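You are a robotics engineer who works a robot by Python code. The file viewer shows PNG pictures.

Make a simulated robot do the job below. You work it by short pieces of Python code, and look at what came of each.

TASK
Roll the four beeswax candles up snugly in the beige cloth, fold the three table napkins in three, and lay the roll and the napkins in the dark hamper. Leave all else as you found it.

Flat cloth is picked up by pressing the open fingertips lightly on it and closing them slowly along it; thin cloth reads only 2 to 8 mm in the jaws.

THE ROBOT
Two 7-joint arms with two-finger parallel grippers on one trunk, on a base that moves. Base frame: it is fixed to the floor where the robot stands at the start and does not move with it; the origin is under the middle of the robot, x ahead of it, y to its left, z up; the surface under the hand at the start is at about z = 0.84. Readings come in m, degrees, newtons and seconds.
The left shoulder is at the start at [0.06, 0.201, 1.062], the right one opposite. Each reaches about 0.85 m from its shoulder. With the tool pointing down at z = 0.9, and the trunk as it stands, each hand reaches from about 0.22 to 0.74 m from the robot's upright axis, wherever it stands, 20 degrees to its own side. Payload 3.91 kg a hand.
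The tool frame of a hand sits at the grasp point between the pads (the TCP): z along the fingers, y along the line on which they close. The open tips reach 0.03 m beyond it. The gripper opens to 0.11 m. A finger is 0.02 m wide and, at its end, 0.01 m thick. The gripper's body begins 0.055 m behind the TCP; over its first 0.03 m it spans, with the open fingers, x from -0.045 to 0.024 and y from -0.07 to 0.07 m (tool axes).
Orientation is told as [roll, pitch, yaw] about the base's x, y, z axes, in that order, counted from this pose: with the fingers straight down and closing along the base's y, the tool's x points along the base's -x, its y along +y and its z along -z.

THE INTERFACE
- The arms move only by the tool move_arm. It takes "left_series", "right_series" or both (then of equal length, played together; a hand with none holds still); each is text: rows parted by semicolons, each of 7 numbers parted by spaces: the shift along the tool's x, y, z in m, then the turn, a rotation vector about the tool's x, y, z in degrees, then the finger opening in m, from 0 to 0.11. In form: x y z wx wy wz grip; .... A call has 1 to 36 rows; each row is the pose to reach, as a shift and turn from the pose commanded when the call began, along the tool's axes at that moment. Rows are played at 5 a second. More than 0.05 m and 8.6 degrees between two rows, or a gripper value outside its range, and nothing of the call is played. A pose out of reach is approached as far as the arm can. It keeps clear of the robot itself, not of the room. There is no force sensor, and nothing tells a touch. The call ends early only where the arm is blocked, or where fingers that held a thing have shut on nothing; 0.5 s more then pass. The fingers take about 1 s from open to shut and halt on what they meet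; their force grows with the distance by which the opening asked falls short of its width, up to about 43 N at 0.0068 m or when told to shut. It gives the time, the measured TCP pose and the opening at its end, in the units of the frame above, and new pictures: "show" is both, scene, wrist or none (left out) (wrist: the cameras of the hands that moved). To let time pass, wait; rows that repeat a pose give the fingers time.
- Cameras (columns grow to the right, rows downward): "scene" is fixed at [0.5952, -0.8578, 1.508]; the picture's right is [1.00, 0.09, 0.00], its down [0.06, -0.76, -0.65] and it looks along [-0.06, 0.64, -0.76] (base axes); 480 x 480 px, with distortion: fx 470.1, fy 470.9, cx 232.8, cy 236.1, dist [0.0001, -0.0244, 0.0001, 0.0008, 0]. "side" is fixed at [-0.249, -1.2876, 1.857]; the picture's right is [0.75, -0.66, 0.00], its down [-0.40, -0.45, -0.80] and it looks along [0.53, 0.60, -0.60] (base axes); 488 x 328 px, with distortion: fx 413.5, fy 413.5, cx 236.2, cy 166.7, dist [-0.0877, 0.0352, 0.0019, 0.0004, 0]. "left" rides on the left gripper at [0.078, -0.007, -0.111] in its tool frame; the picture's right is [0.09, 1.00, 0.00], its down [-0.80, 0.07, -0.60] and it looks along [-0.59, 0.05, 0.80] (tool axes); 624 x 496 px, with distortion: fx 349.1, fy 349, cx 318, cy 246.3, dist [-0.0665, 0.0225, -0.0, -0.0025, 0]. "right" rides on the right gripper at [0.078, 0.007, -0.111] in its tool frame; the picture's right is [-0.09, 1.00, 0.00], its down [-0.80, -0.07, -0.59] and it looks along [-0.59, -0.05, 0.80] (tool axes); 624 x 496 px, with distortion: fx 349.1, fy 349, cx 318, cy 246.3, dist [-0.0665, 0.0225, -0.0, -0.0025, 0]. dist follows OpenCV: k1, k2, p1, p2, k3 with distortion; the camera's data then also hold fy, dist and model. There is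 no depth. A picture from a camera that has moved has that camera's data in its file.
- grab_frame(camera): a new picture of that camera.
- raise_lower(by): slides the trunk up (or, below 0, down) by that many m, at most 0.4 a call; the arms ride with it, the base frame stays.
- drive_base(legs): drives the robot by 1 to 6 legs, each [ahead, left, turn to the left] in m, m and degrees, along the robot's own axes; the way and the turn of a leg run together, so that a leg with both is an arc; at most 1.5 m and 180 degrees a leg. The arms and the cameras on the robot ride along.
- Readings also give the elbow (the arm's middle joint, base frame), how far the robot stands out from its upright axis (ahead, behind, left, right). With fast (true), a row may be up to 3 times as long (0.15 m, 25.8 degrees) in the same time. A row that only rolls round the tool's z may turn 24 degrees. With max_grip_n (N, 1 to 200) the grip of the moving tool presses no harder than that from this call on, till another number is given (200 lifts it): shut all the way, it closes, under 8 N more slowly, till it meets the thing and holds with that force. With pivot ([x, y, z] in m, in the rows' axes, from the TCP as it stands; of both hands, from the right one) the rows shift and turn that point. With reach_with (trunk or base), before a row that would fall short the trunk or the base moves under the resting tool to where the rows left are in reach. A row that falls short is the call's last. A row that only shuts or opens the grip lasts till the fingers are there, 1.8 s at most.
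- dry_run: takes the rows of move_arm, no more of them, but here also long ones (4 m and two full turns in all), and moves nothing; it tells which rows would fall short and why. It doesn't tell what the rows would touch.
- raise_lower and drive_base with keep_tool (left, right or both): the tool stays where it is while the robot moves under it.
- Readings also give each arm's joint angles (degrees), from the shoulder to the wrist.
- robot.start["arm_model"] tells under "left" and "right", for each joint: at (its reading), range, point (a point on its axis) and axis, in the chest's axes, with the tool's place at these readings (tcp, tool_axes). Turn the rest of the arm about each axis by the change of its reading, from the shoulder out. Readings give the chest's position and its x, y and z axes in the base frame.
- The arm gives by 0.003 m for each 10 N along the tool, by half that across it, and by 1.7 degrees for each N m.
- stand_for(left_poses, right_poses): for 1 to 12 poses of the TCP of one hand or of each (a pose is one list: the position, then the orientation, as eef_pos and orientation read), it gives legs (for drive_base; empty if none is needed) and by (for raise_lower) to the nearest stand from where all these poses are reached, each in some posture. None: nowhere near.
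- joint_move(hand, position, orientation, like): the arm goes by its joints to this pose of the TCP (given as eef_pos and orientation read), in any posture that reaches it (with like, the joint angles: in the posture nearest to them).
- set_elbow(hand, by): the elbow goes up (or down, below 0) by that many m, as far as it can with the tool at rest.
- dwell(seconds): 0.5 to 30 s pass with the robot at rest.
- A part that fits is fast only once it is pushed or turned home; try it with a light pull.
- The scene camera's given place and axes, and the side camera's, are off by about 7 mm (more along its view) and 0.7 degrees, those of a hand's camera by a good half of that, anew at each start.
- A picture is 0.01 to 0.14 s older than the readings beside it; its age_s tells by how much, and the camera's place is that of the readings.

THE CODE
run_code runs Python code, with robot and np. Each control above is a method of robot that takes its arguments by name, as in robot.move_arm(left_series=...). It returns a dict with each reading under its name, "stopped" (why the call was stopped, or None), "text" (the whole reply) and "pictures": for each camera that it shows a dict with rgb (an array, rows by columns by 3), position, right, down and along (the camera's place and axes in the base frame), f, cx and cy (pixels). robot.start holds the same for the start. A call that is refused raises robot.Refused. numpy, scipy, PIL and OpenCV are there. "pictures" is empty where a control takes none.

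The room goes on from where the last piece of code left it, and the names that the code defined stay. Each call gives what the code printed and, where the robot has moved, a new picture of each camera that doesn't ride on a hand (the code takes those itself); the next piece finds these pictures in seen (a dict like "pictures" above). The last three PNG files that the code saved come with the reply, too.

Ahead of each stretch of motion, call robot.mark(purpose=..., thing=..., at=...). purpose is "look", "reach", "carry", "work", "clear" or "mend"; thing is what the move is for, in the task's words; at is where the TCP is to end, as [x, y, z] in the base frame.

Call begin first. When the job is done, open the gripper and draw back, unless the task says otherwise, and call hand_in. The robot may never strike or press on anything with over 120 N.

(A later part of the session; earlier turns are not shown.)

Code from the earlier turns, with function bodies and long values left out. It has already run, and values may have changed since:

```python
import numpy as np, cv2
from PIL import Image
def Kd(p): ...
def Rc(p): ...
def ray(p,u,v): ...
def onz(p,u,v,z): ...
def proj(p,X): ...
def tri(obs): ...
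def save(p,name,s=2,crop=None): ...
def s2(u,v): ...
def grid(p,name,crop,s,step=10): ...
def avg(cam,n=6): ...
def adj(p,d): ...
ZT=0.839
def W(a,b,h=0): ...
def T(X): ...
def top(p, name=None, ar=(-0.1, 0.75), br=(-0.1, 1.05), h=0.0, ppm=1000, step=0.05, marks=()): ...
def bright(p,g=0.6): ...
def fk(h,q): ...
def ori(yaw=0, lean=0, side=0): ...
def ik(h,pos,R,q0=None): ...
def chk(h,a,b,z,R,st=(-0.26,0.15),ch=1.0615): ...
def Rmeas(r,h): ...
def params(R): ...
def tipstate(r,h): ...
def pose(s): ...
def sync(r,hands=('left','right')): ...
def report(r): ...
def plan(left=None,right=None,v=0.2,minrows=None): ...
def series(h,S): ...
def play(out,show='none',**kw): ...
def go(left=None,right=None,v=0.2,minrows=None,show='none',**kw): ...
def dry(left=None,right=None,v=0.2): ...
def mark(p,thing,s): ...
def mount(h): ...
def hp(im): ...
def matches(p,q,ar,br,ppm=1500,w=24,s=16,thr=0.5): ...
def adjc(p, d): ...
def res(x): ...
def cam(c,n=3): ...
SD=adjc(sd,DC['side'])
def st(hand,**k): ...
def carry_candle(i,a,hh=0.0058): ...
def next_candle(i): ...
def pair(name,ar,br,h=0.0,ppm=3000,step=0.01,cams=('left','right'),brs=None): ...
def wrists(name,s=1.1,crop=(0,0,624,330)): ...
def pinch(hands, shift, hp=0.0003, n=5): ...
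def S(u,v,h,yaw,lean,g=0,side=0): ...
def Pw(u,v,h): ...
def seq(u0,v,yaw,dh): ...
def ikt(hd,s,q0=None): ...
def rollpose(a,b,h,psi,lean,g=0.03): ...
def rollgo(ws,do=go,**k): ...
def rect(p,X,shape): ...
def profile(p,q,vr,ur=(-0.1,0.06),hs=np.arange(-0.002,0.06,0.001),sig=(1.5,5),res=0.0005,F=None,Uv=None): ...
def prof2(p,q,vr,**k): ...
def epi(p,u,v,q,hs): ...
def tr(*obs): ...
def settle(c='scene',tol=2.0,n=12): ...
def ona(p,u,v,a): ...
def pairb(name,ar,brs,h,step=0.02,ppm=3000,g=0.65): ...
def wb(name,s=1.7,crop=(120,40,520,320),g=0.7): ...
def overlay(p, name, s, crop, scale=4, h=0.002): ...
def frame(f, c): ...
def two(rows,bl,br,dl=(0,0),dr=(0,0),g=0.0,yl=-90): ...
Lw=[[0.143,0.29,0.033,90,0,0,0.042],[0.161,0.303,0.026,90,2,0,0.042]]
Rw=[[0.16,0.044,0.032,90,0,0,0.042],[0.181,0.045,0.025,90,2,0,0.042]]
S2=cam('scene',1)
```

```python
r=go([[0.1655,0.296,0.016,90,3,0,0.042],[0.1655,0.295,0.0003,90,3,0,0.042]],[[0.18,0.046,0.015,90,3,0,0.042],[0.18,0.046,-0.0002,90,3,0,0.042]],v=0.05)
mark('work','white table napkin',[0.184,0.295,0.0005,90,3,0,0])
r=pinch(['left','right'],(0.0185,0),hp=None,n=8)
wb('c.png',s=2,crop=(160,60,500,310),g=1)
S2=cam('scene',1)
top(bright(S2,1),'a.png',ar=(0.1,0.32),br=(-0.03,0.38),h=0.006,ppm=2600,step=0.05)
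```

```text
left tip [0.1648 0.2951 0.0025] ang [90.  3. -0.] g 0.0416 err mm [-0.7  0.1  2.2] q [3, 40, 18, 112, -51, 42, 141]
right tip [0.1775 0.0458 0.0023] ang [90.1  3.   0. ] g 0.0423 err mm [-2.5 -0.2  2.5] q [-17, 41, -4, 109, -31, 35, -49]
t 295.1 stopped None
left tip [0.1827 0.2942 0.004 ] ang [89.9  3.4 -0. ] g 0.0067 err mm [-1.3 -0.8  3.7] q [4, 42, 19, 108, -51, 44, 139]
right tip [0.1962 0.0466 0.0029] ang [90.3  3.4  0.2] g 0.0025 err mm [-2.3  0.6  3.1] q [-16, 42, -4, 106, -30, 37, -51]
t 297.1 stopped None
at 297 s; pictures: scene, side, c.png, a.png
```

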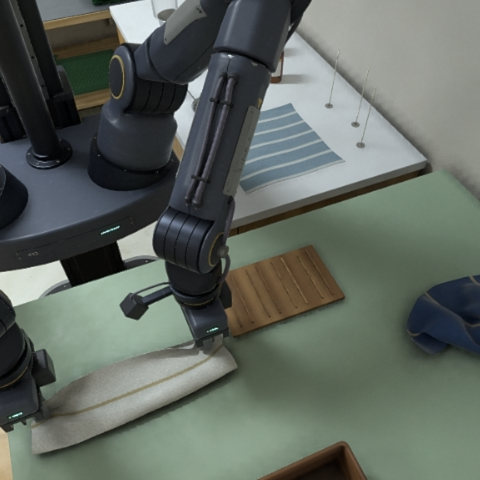

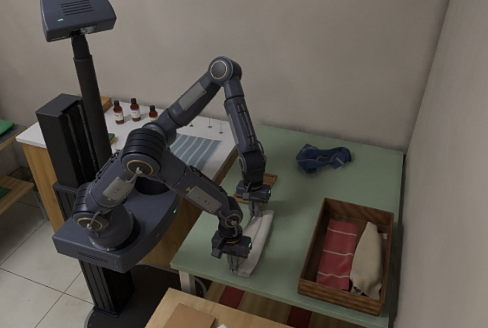

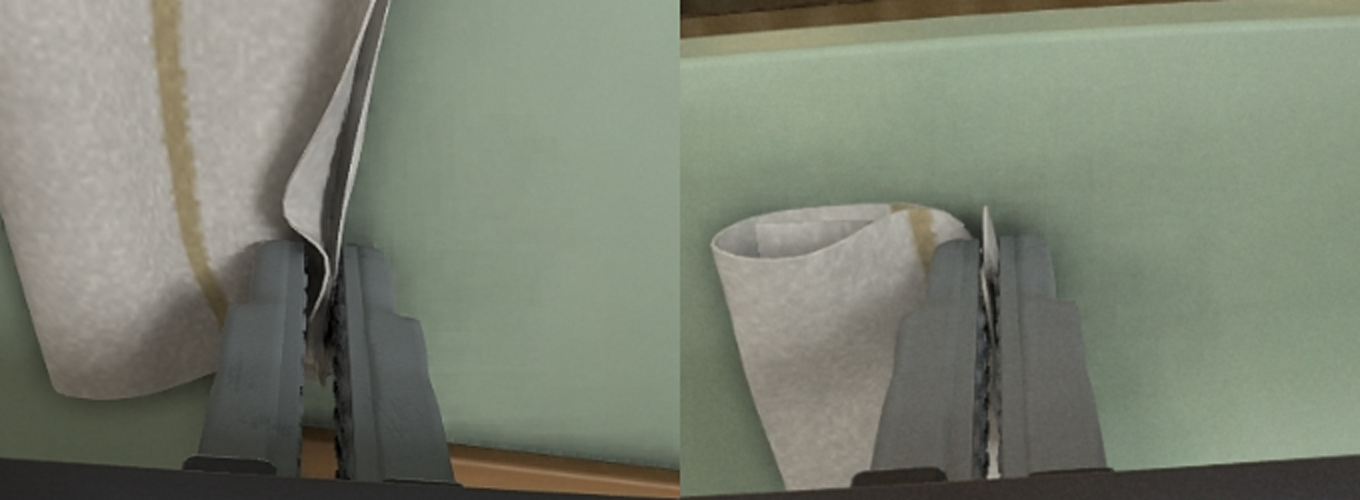

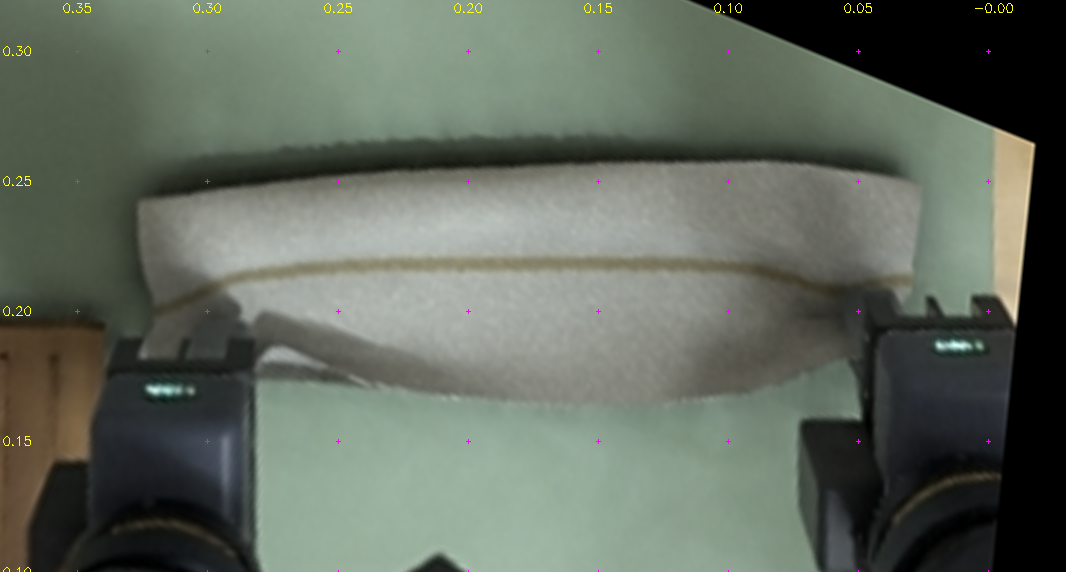

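```python
Lw=[[0.196,0.296,0.04,90,5,0,0],[0.245,0.306,0.115,90,10,0,0],[0.34,0.32,0.16,90,18,0,0]]
Rw=[[0.21,0.046,0.039,90,5,0,0],[0.256,0.055,0.114,90,10,0,0],[0.347,0.069,0.157,90,18,0,0]]
mark('carry','white table napkin',[0.464,0.331,0.026,90,17,0,0])
L2_,R2_=two([(0.45,0.158,23),(0.508,0.12,27)],0.331,0.08,dr=(0.004,0.0),yl=90)
Lw+=L2_; Rw+=R2_
dry(Lw,Rw)
r=go(Lw,Rw,v=[0.07,0.12,0.15,0.15,0.1])
wb('c.png',s=2,crop=(160,40,500,310),g=0.8)
D2=cam('side',2); grid(bright(D2,0.6),'a.png',(290,170,410,310),7,10)
```

```text
11 rows: every row is in reach
left tip [0.507  0.3316 0.1205] ang [89.8 27.2 -0.1] g 0.0023 err mm [-1.   0.6  0.5] q [0, 65, 22, 37, -47, 59, 106]
right tip [0.5118 0.0805 0.1196] ang [90.2 27.  -0. ] g 0.0025 err mm [-1.2  0.5  0.6] q [-13, 69, 1, 32, -30, 59, -69]
t 301.2 stopped None
at 301 s; pictures: scene, side, c.png, a.png
```

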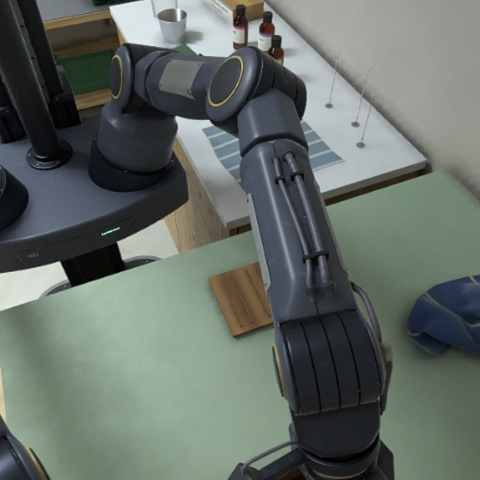

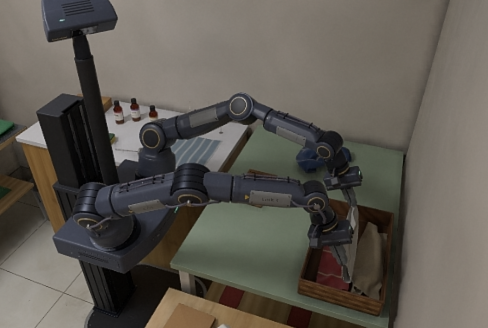

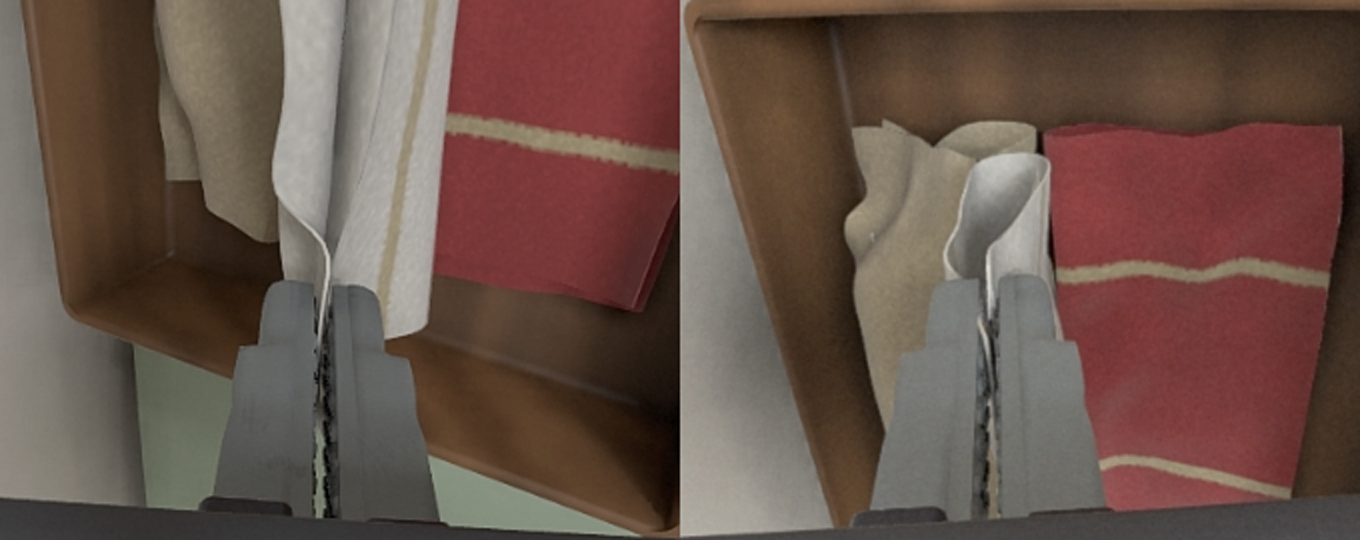

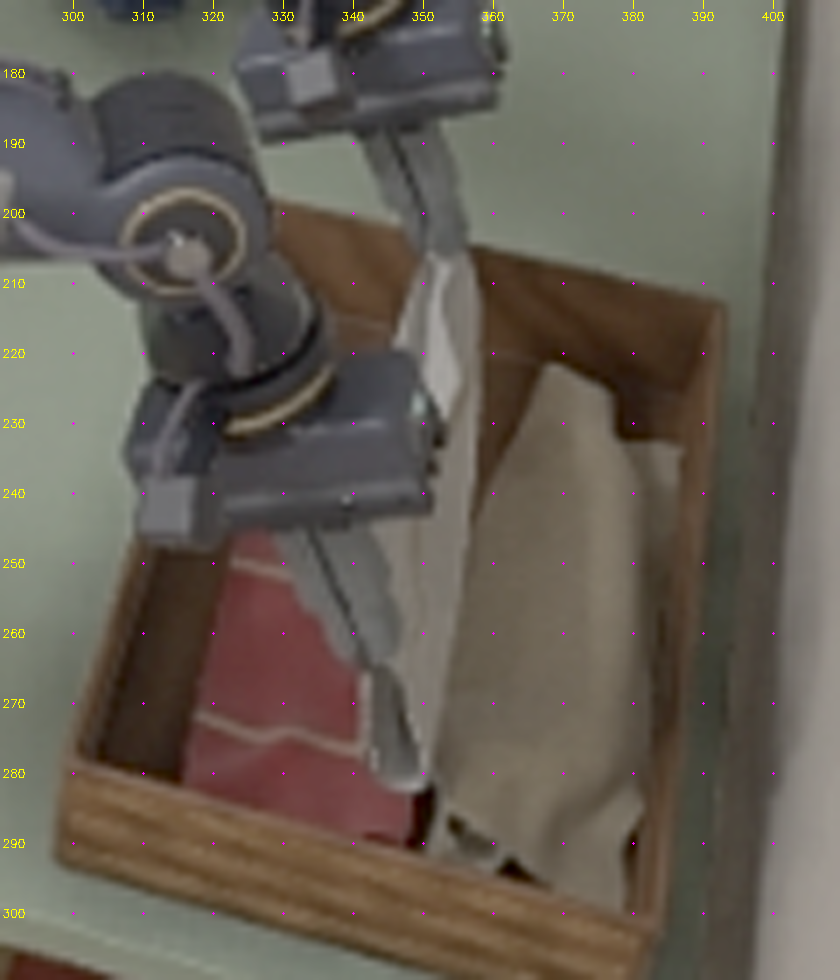

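```python
Lw,Rw=two([(0.513,0.074,27),(0.491,0.046,23),(0.463,0.027,17)],0.331,0.08,dr=(0.003,0.0),yl=90)
r=go(Lw,Rw,v=[0.08,0.05,0.05])
wb('c.png',s=2,crop=(160,40,500,310),g=0.8)
pairb('b.png',(0.39,0.60),[(0.23,0.41),(0.02,0.20)],0.016,g=0.75)
D2=cam('side',2); grid(bright(D2,0.6),'a.png',(290,190,410,310),7,10)
```

```text
left tip [0.4621 0.3309 0.0273] ang [90.  17.1  0.2] g 0.0023 err mm [-0.9 -0.1  0.3] q [3, 68, 22, 45, -48, 59, 110]
right tip [0.465  0.08   0.0269] ang [90.2 17.   0.3] g 0.0025 err mm [-2.  -0.   0.9] q [-11, 71, 1, 42, -28, 56, -67]
t 304.1 stopped None
at 304 s; pictures: scene, side, c.png, b.png, a.png
```

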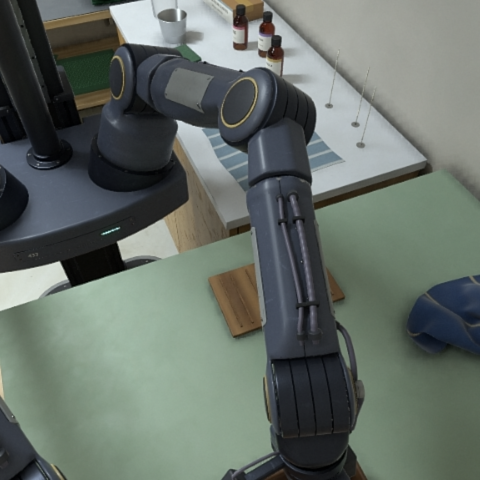

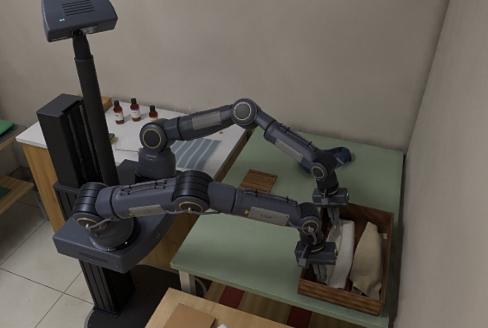

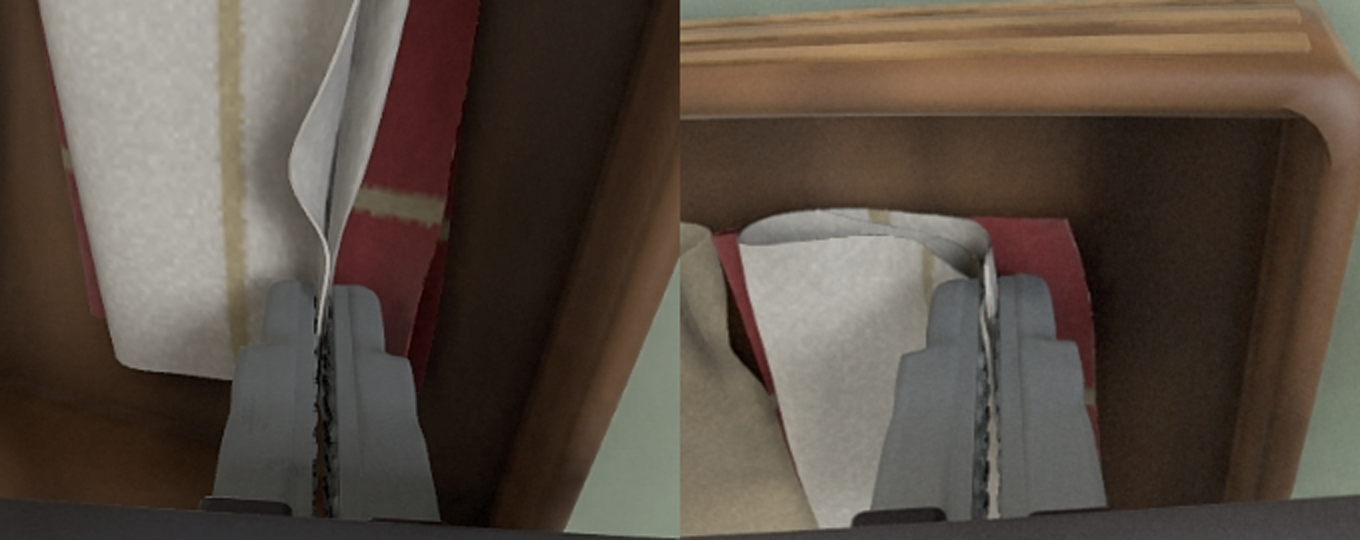

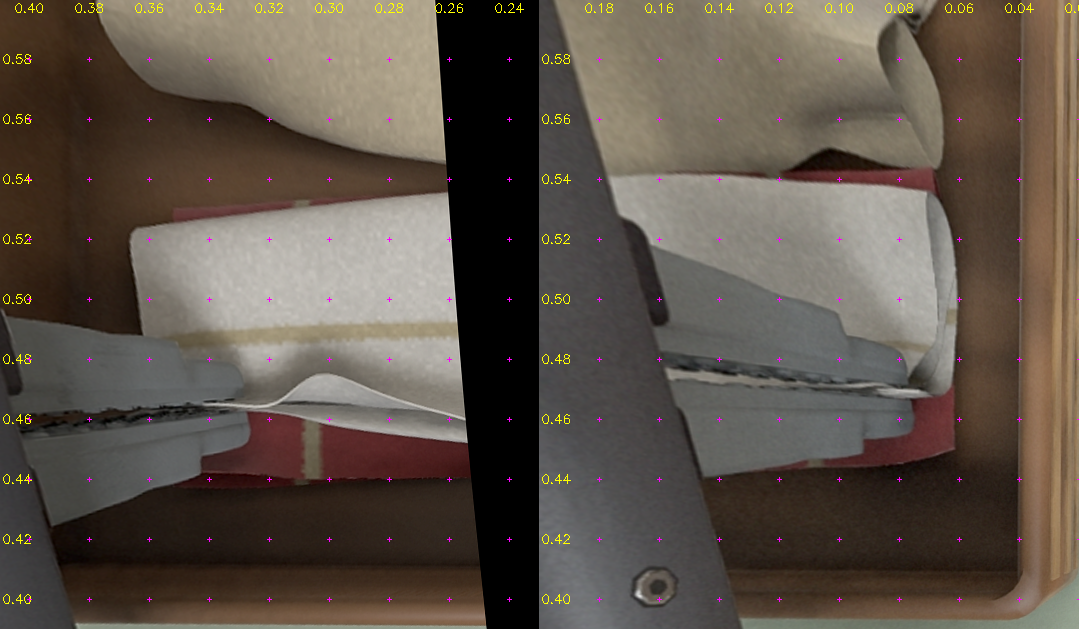

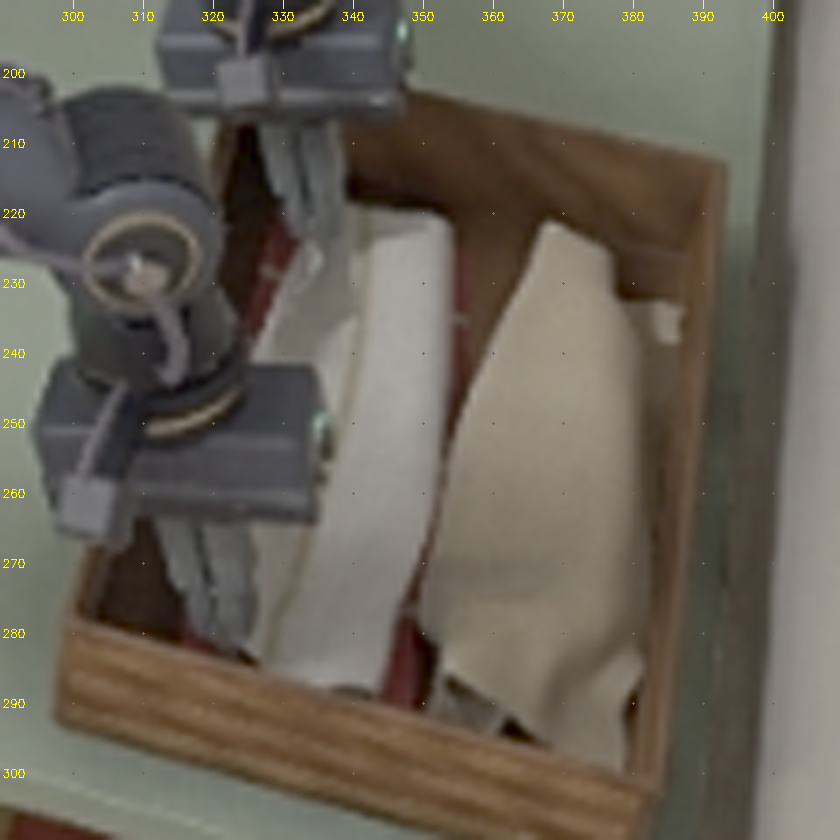

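```python
mark('clear','white table napkin',[0.455,0.331,0.075,90,13,0,0])
r=go([st('left',g=0.022)],[st('right',g=0.022)],minrows=1)
Lw=[[0.453,0.331,0.032,90,12,0,0.022],[0.453,0.331,0.075,90,13,0,0.022]]
Rw=[[0.456,0.08,0.031,90,13,0,0.022],[0.457,0.08,0.074,90,14,0,0.022]]
r=go(Lw,Rw,v=[0.025,0.08])
wb('c.png',s=2,crop=(160,40,500,310),g=0.8)
pairb('b.png',(0.39,0.60),[(0.23,0.41),(0.02,0.20)],0.016,g=0.75)
D2=cam('side',3); grid(bright(D2,0.6),'a.png',(290,190,410,310),7,10)
```

```text
left tip [0.4624 0.3314 0.0274] ang [90.  17.   0.1] g 0.0223 err mm [-0.6  0.4  0.4] q [3, 68, 22, 44, -48, 59, 109]
right tip [0.4653 0.0804 0.0271] ang [90.2 17.   0.3] g 0.0216 err mm [-1.7  0.4  1.1] q [-11, 71, 1, 42, -28, 57, -67]
t 304.8 stopped None
left tip [0.4525 0.3309 0.0758] ang [90.  13.1 -0.2] g 0.0223 err mm [-0.5 -0.1  0.8] q [1, 66, 22, 39, -44, 69, 106]
right tip [0.4556 0.0803 0.0749] ang [90.2 14.  -0.2] g 0.0216 err mm [-1.4  0.3  0.9] q [-12, 68, 2, 38, -27, 66, -69]
t 306.3 stopped None
at 306 s; pictures: scene, side, c.png, b.png, a.png
```

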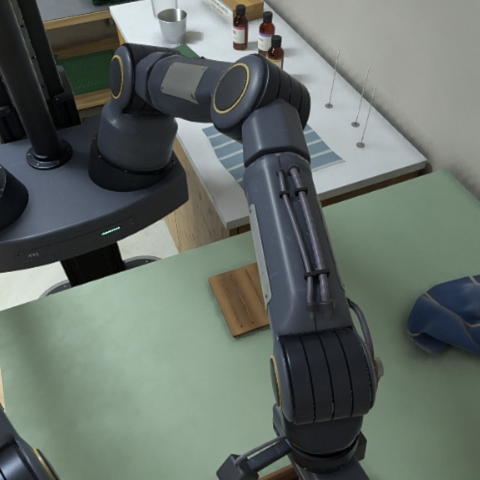

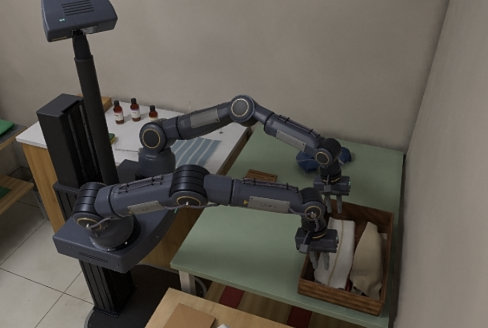

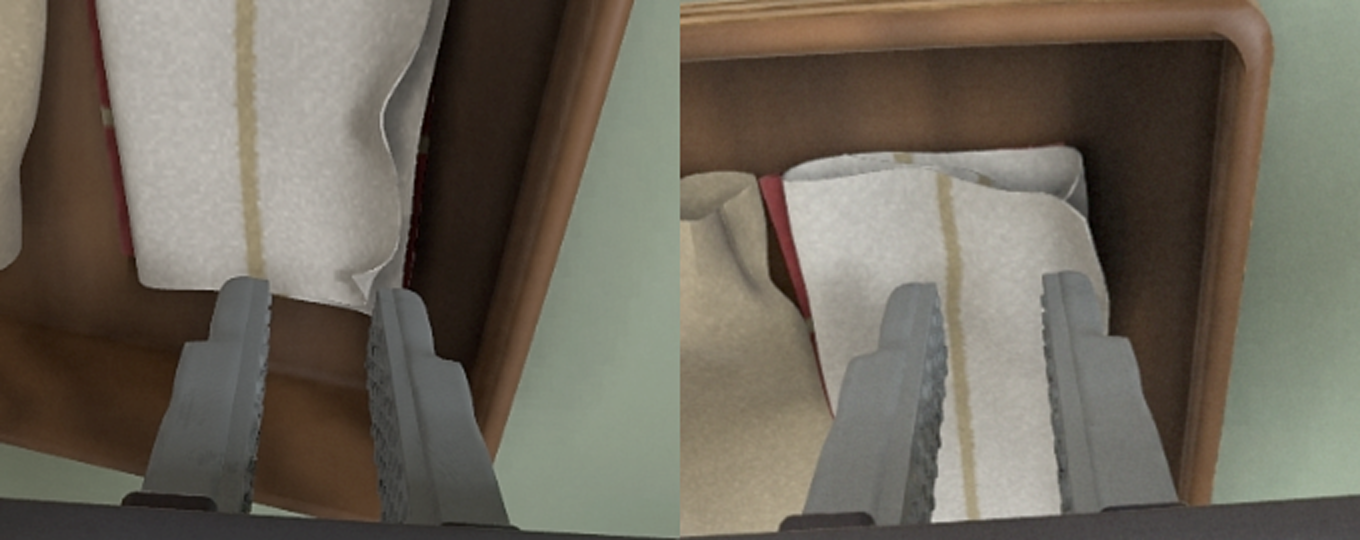

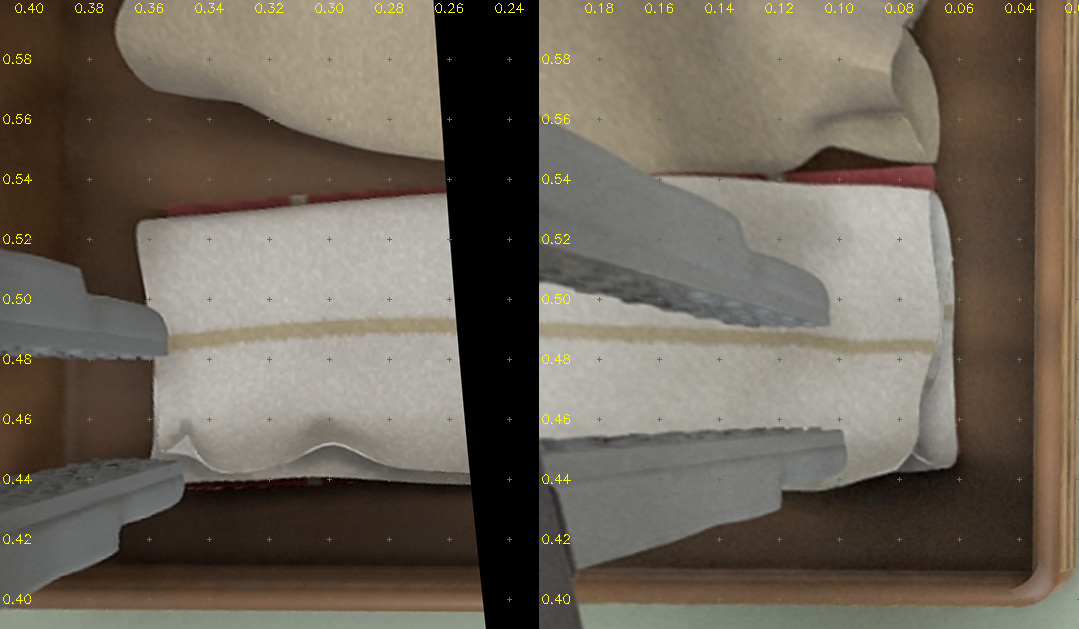

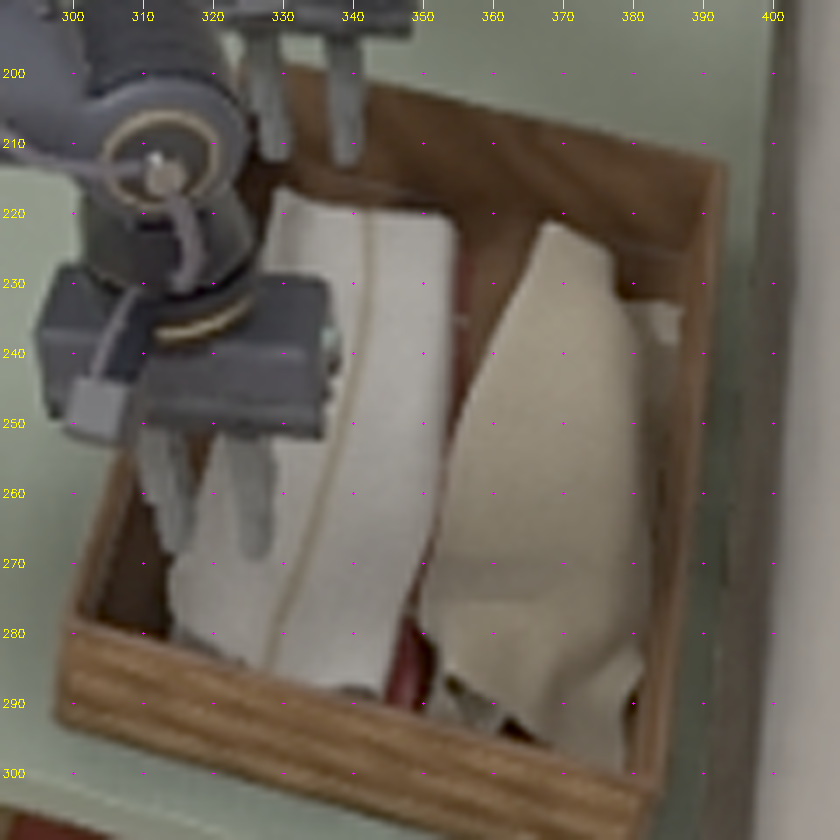

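```python
rows=[(0.484,0.058,17,0.02),(0.481,0.036,16,0.02),(0.465,0.024,12,0.02),(0.454,0.021,10,0.02),(0.457,0.08,13,0.02)]
Lw,Rw=two(rows,0.346,0.074,dr=(0.001,0.001),yl=90)
for w in Rw: w[4]+=1.5
dry(Lw,Rw)
mark('work','white table napkin',Lw[3])
r=go(Lw,Rw,v=0.09,minrows=[2,1,2,2,3])
wb('c.png',s=2,crop=(160,40,500,310),g=0.8)
pairb('b.png',(0.39,0.60),[(0.23,0.41),(0.02,0.20)],0.016,g=0.75)
D2=cam('side',4); grid(bright(D2,0.55),'a.png',(285,130,365,185),13,5)
```

```text
6 rows: every row is in reach
left tip [0.4559 0.347  0.0812] ang [90.  13.1 -0. ] g 0.0193 err mm [-1.1  1.   1.2] q [2, 66, 24, 37, -45, 71, 104]
right tip [0.4579 0.0744 0.0814] ang [90.2 14.4  0.1] g 0.0216 err mm [-1.1  0.4  1.4] q [-12, 68, 2, 38, -27, 66, -70]
t 309.0 stopped None
at 309 s; pictures: scene, side, c.png, b.png, a.png
```

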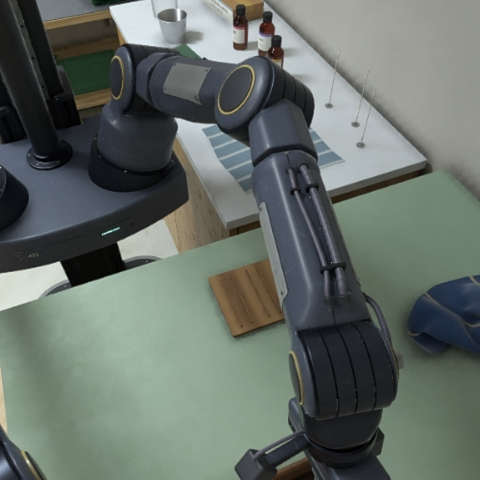

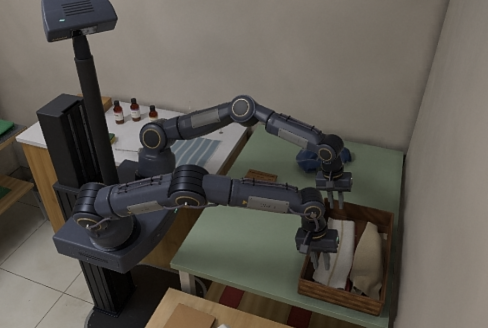

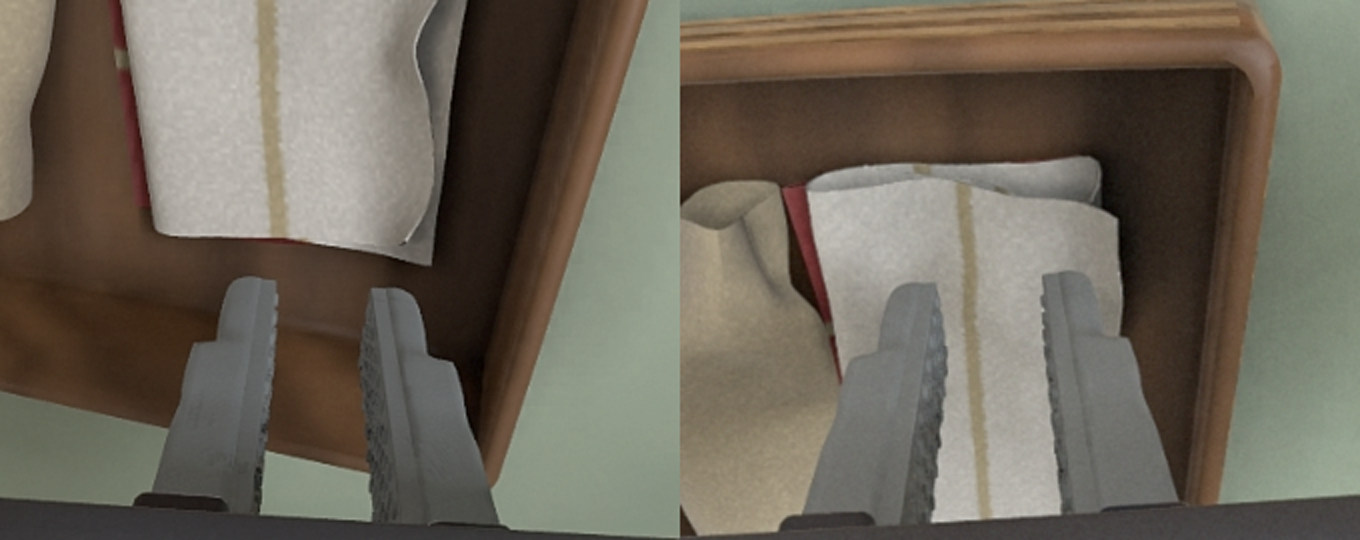

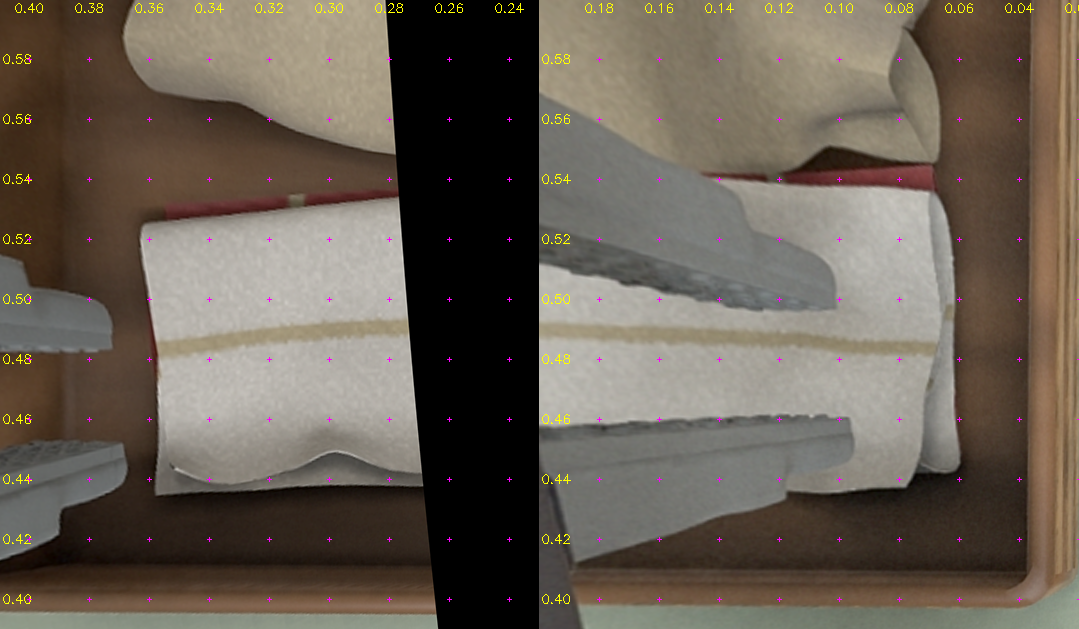

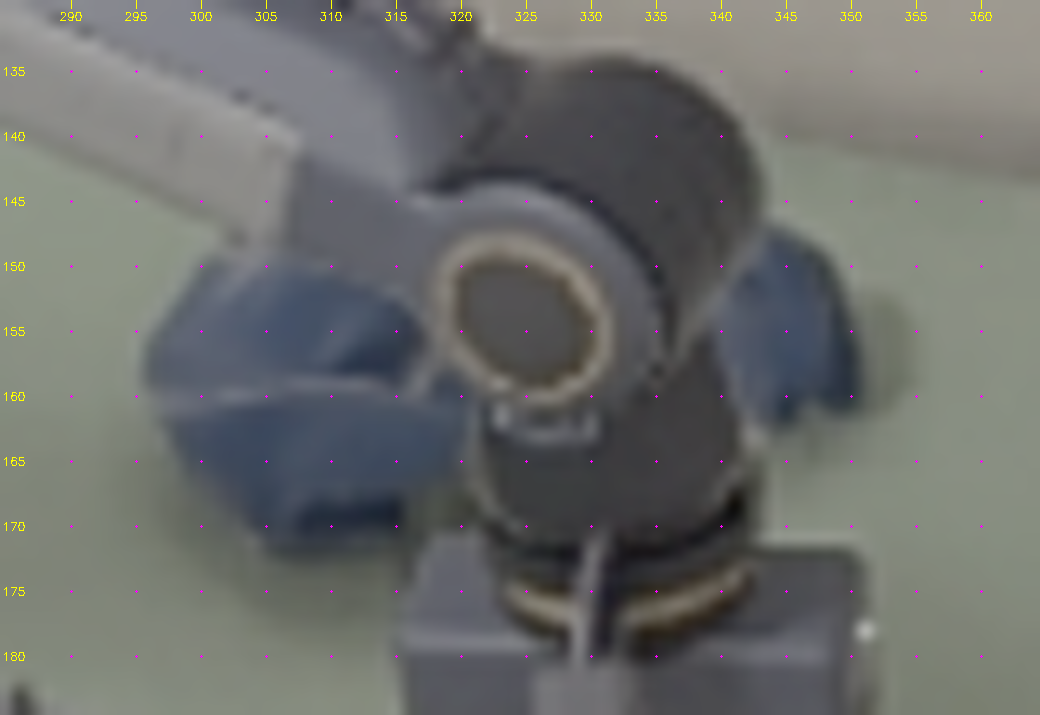

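```python
grid(bright(SD,0.55),'a.png',(285,130,365,185),13,5)
for uv in [(334.5,168),(329,162.5),(343,163),(305,143.5),(305,172),(296,158),(351,161)]:
    print(uv,[np.round(T(onz(SD,*uv,ZT+h))[:2],3).tolist() for h in (0.003,0.02)])
for s in ([0.36,0.66,0.12,30,15,15,0],[0.40,0.69,0.003,0,12,10,0],[0.40,0.69,0.003,0,0,0,0],[0.40,0.69,0.003,0,8,6,0]): print(s,ikt('left',s,[40,60,20,40,-40,60,0]))
```

```text
(334.5, 168) [[0.408, 0.668], [0.409, 0.645]]
(329, 162.5) [[0.38, 0.699], [0.382, 0.675]]
(343, 163) [[0.436, 0.715], [0.437, 0.691]]
(305, 143.5) [[0.254, 0.805], [0.258, 0.779]]
(305, 172) [[0.299, 0.601], [0.302, 0.579]]
(296, 158) [[0.242, 0.683], [0.246, 0.66]]
(351, 161) [[0.465, 0.741], [0.466, 0.717]]
[0.36, 0.66, 0.12, 30, 15, 15, 0] ([27, 45, 17, 55, -45, 60, 22], np.float64(0.0), np.float64(0.0))
[0.4, 0.69, 0.003, 0, 12, 10, 0] ([29, 69, 20, 25, -44, 66, -19], np.float64(0.0), np.float64(0.0))
[0.4, 0.69, 0.003, 0, 0, 0, 0] ([26, 78, 13, 4, -31, 85, -28], np.float64(32.0), np.float64(4.2))
[0.4, 0.69, 0.003, 0, 8, 6, 0] ([26, 78, 19, 4, -39, 79, -27], np.float64(4.4), np.float64(0.6))
at 309 s; pictures: a.png
```

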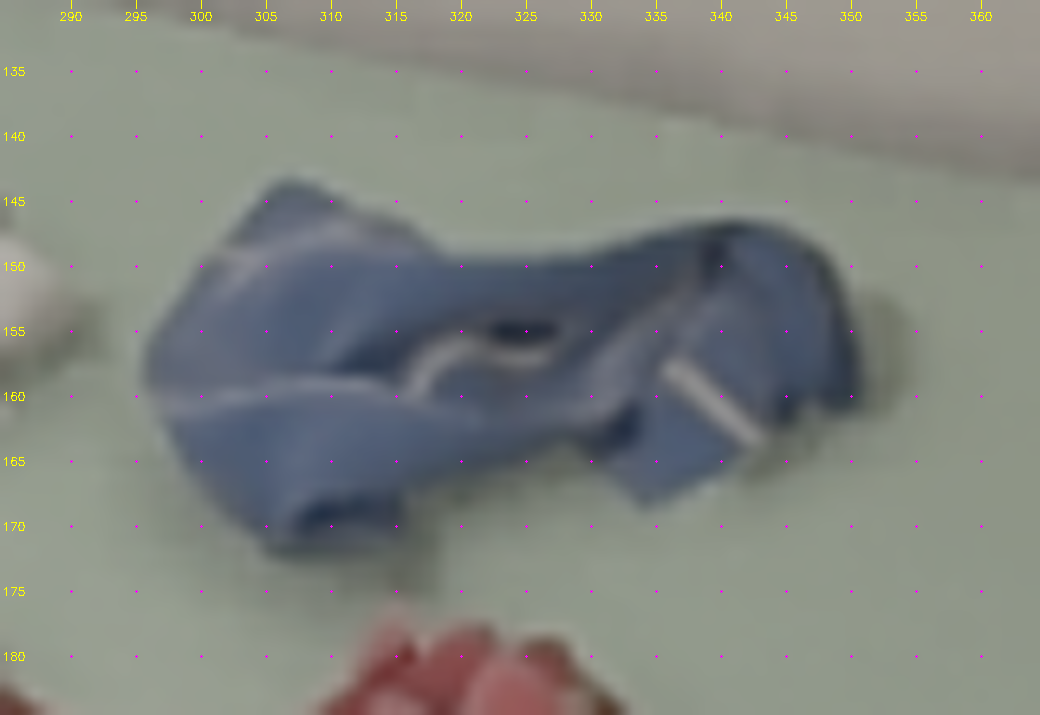

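```python
H=[0.335,0.675,0.135,60,8,6,0.043]
Lw=[[0.425,0.42,0.13,84,12,1,0.028],H]
Rw=[[0.40,0.08,0.14,90,13,14,0.03],[0.25,0.09,0.19,90,10,55,0.05]]
dry(Lw,Rw)
mark('reach','blue table napkin',[0.40,0.68,0.0,55,10,12,0])
r=go(Lw,Rw,v=0.2)
N1=cam('left',3); S1=cam('scene',3); D1=cam('side',4)
grid(bright(N1,0.65),'a.png',(60,0,600,320),2.2,20)
top(bright(N1,0.65),'b.png',ar=(0.2,0.5),br=(0.56,0.86),h=0.002,ppm=3400,step=0.02)
grid(bright(D1,0.6),'c.png',(290,190,410,310),7,10)
```

```text
10 rows: every row is in reach
left tip [0.3341 0.676  0.135 ] ang [60.   7.9  5.9] g 0.0423 err mm [-0.9  1.   0. ] q [33, 50, 29, 41, -45, 78, 44]
right tip [0.2476 0.0901 0.1909] ang [90.2 10.  54.7] g 0.0485 err mm [-2.4  0.1  0.9] q [32, 32, 40, 100, 20, 43, -99]
t 311.4 stopped None
at 311 s; pictures: scene, side, a.png, b.png, c.png
```

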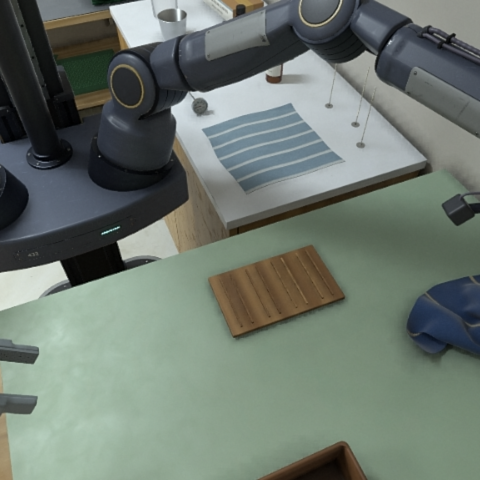

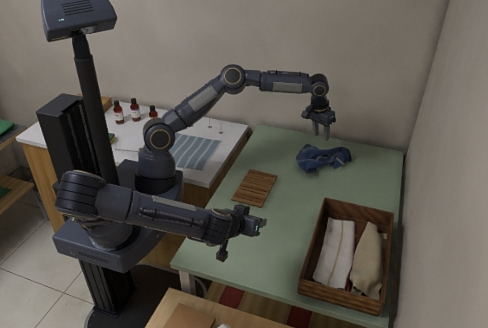

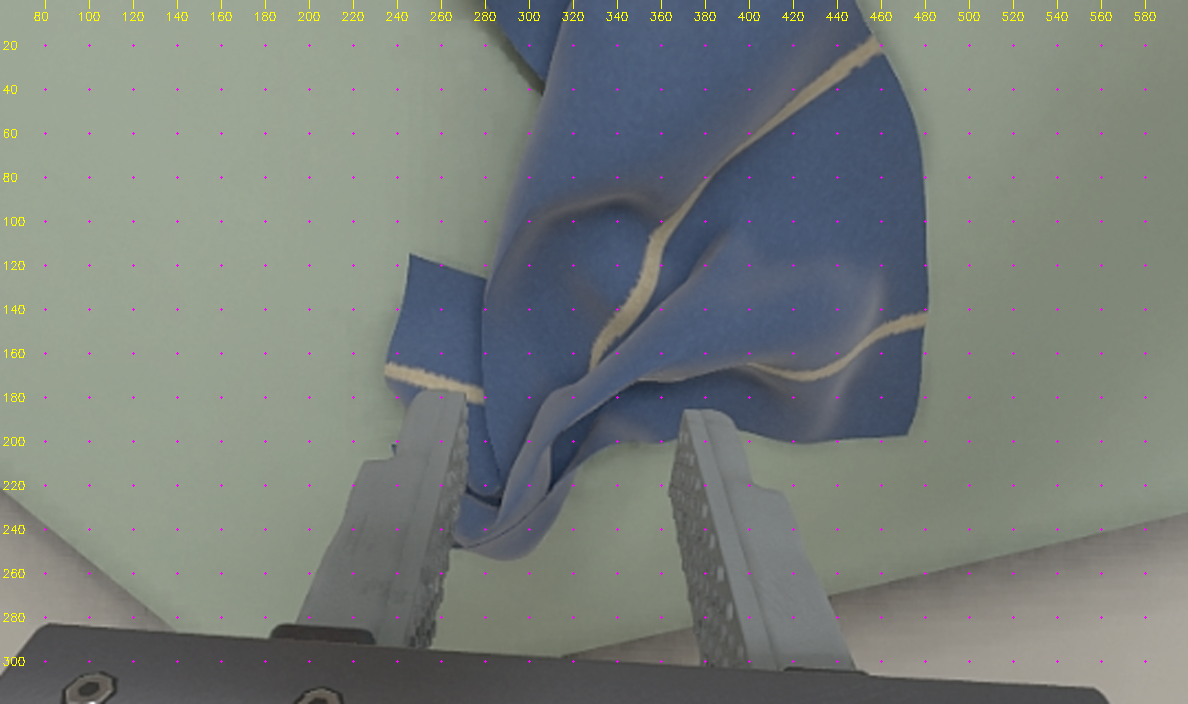

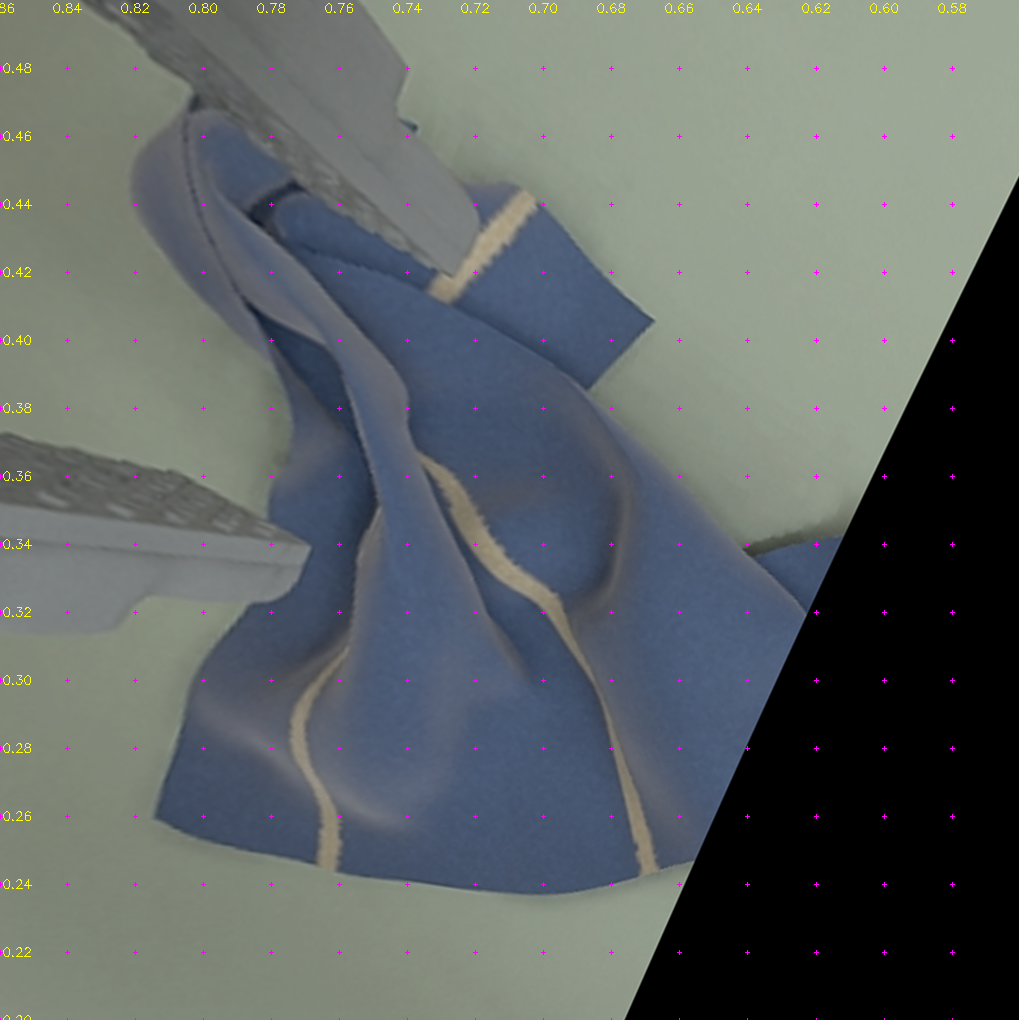

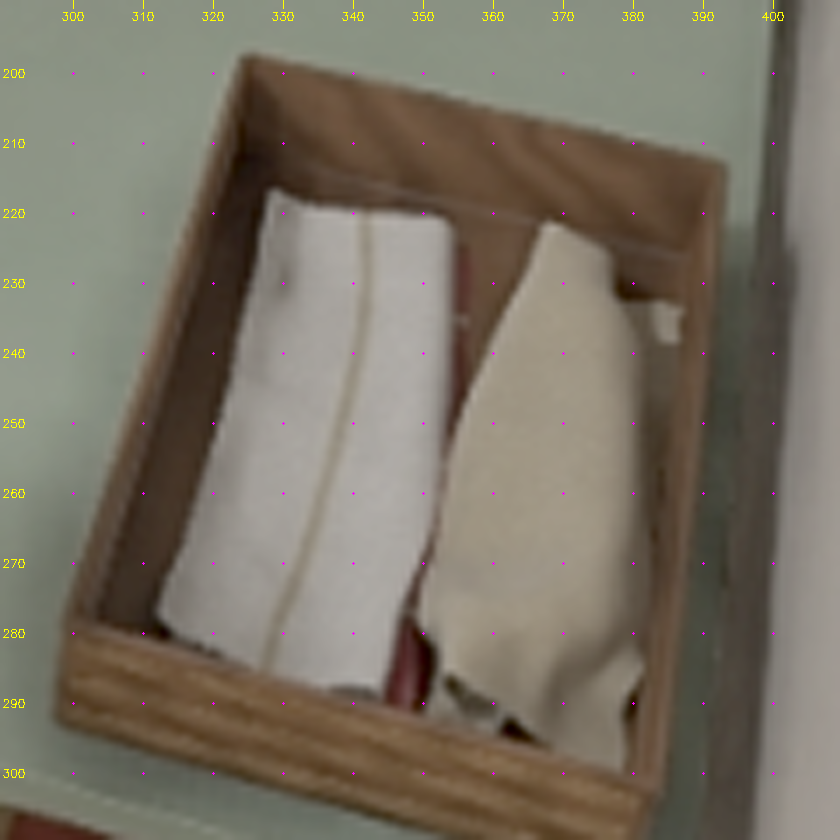

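```python
tr((N1,472,197),(D1,306.5,143.3))
G=[0.2735,0.798,0.028,72,1.5,4.5,0.043]
print(ikt('left',[*G[:2],0,*G[3:]]))
dry([[0.285,0.775,0.085,70,3,5,0.043],G,[*G[:2],-0.001,*G[3:]]])
mark('reach','blue table napkin',[*G[:2],0,*G[3:]])
r=go([[0.285,0.775,0.085,70,3,5,0.043],G],v=[0.15,0.1])
N3=cam('left',3); S_=tipstate(r,'left')
overlay(bright(N3,0.65),'a.png',S_,(190,40,450,260),4,0.002)
```

```text
[ 0.2586  0.819  -0.0036] [[0.2, -0.1], [0.0, -0.0]]
([43, 67, 27, 20, -45, 79, 38], np.float64(0.0), np.float64(0.0))
6 rows: every row is in reach
left tip [0.272  0.7992 0.0272] ang [71.7  1.5  4.3] g 0.0423 err mm [-1.5  1.2 -0.8] q [42, 65, 25, 20, -42, 82, 36]
right tip [0.2477 0.0905 0.1908] ang [90.3  9.9 54.7] g 0.0485 err mm [-2.3  0.5  0.8] q [32, 32, 40, 100, 20, 43, -99]
t 313.4 stopped None
at 313 s; pictures: scene, side, a.png
```

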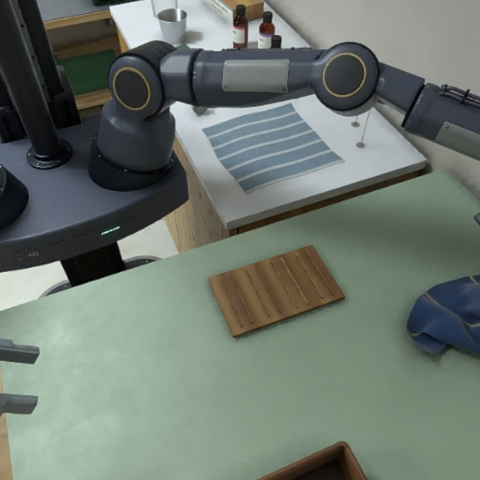

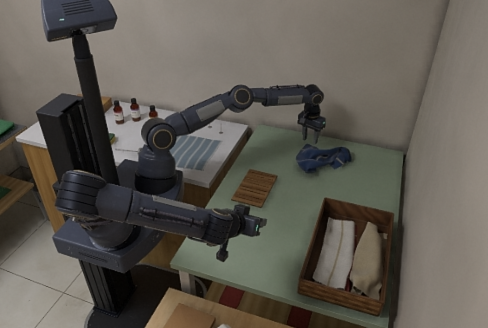

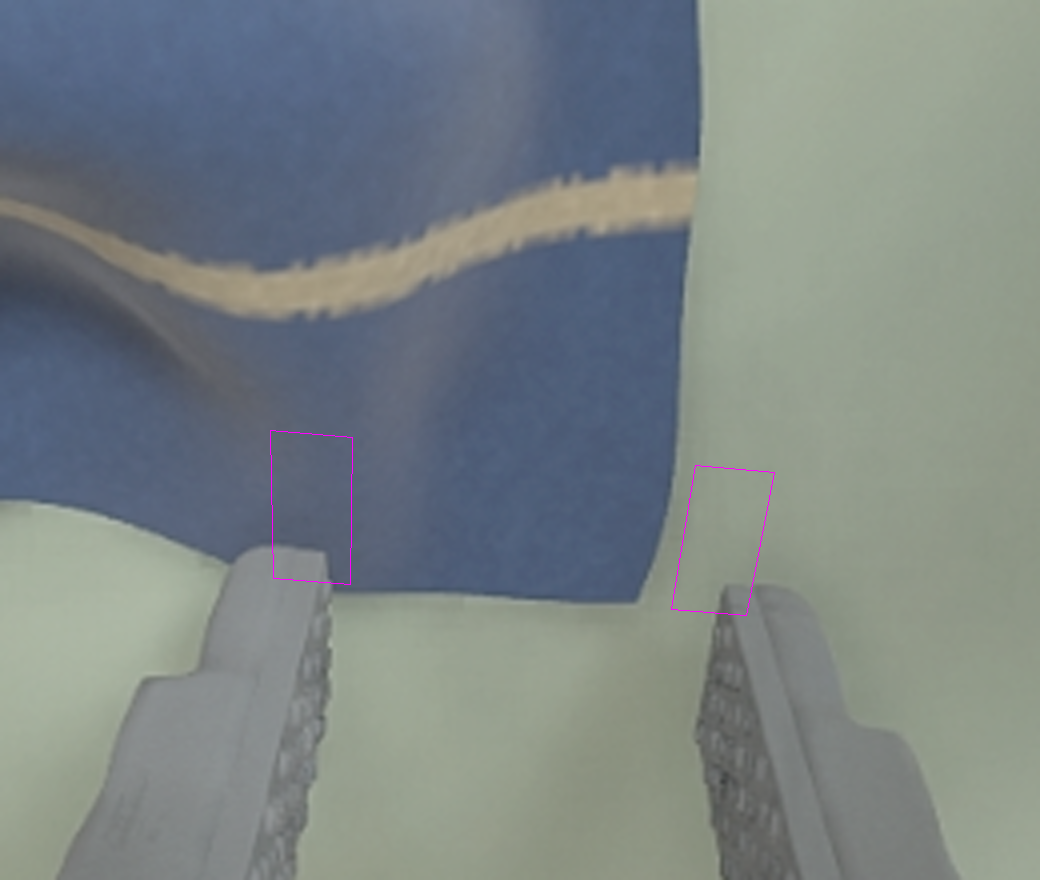

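```python
r=go([[0.2735,0.796,-0.0003,72,1.3,4,0.043]],v=0.06)
mark('work','blue table napkin',[0.293,0.79,0,72,1.3,4,0])
r=pinch(['left'],(0.0205*0.951,-0.0205*0.309),hp=None,n=8)
w0=cam('left',1)
mark('carry','blue table napkin',[0.26,0.31,0.44,70,25,-15,0])
r=go([st('left',h=0.07,a=0.297,b=0.775,lean=4,side=6)],v=0.08)
w1=cam('left',1)
Image.fromarray(np.hstack([bright(w0,0.65)['rgb'][40:300,190:450],bright(w1,0.65)['rgb'][40:300,190:450]])).resize((1456,728),Image.BICUBIC).save('a.png')
```

```text
left tip [0.2729 0.7972 0.0028] ang [72.3  1.4  4.1] g 0.0423 err mm [-0.6  1.2  3.1] q [42, 67, 24, 20, -41, 80, 37]
right tip [0.2474 0.0901 0.191 ] ang [90.3  9.9 54.7] g 0.0485 err mm [-2.6  0.1  1. ] q [32, 32, 40, 100, 20, 43, -99]
t 314.4 stopped None
left tip [0.2915 0.79   0.0028] ang [72.   1.4  4.2] g 0.0018 err mm [-1.5  0.3  3.1] q [38, 74, 24, 5, -42, 85, 33]
right tip [0.2476 0.0901 0.1908] ang [90.3  9.9 54.7] g 0.0485 err mm [-2.4  0.1  0.8] q [32, 32, 40, 100, 20, 43, -99]
t 316.8 stopped None
left tip [0.2959 0.7755 0.07  ] ang [72.3  4.2  5.8] g 0.0018 err mm [-1.1  0.5  0. ] q [40, 60, 28, 25, -44, 81, 42]
right tip [0.2477 0.0903 0.1909] ang [90.3  9.9 54.7] g 0.0485 err mm [-2.3  0.3  0.9] q [32, 32, 40, 100, 20, 43, -99]
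t 318.3 stopped None
at 318 s; pictures: scene, side, a.png
```

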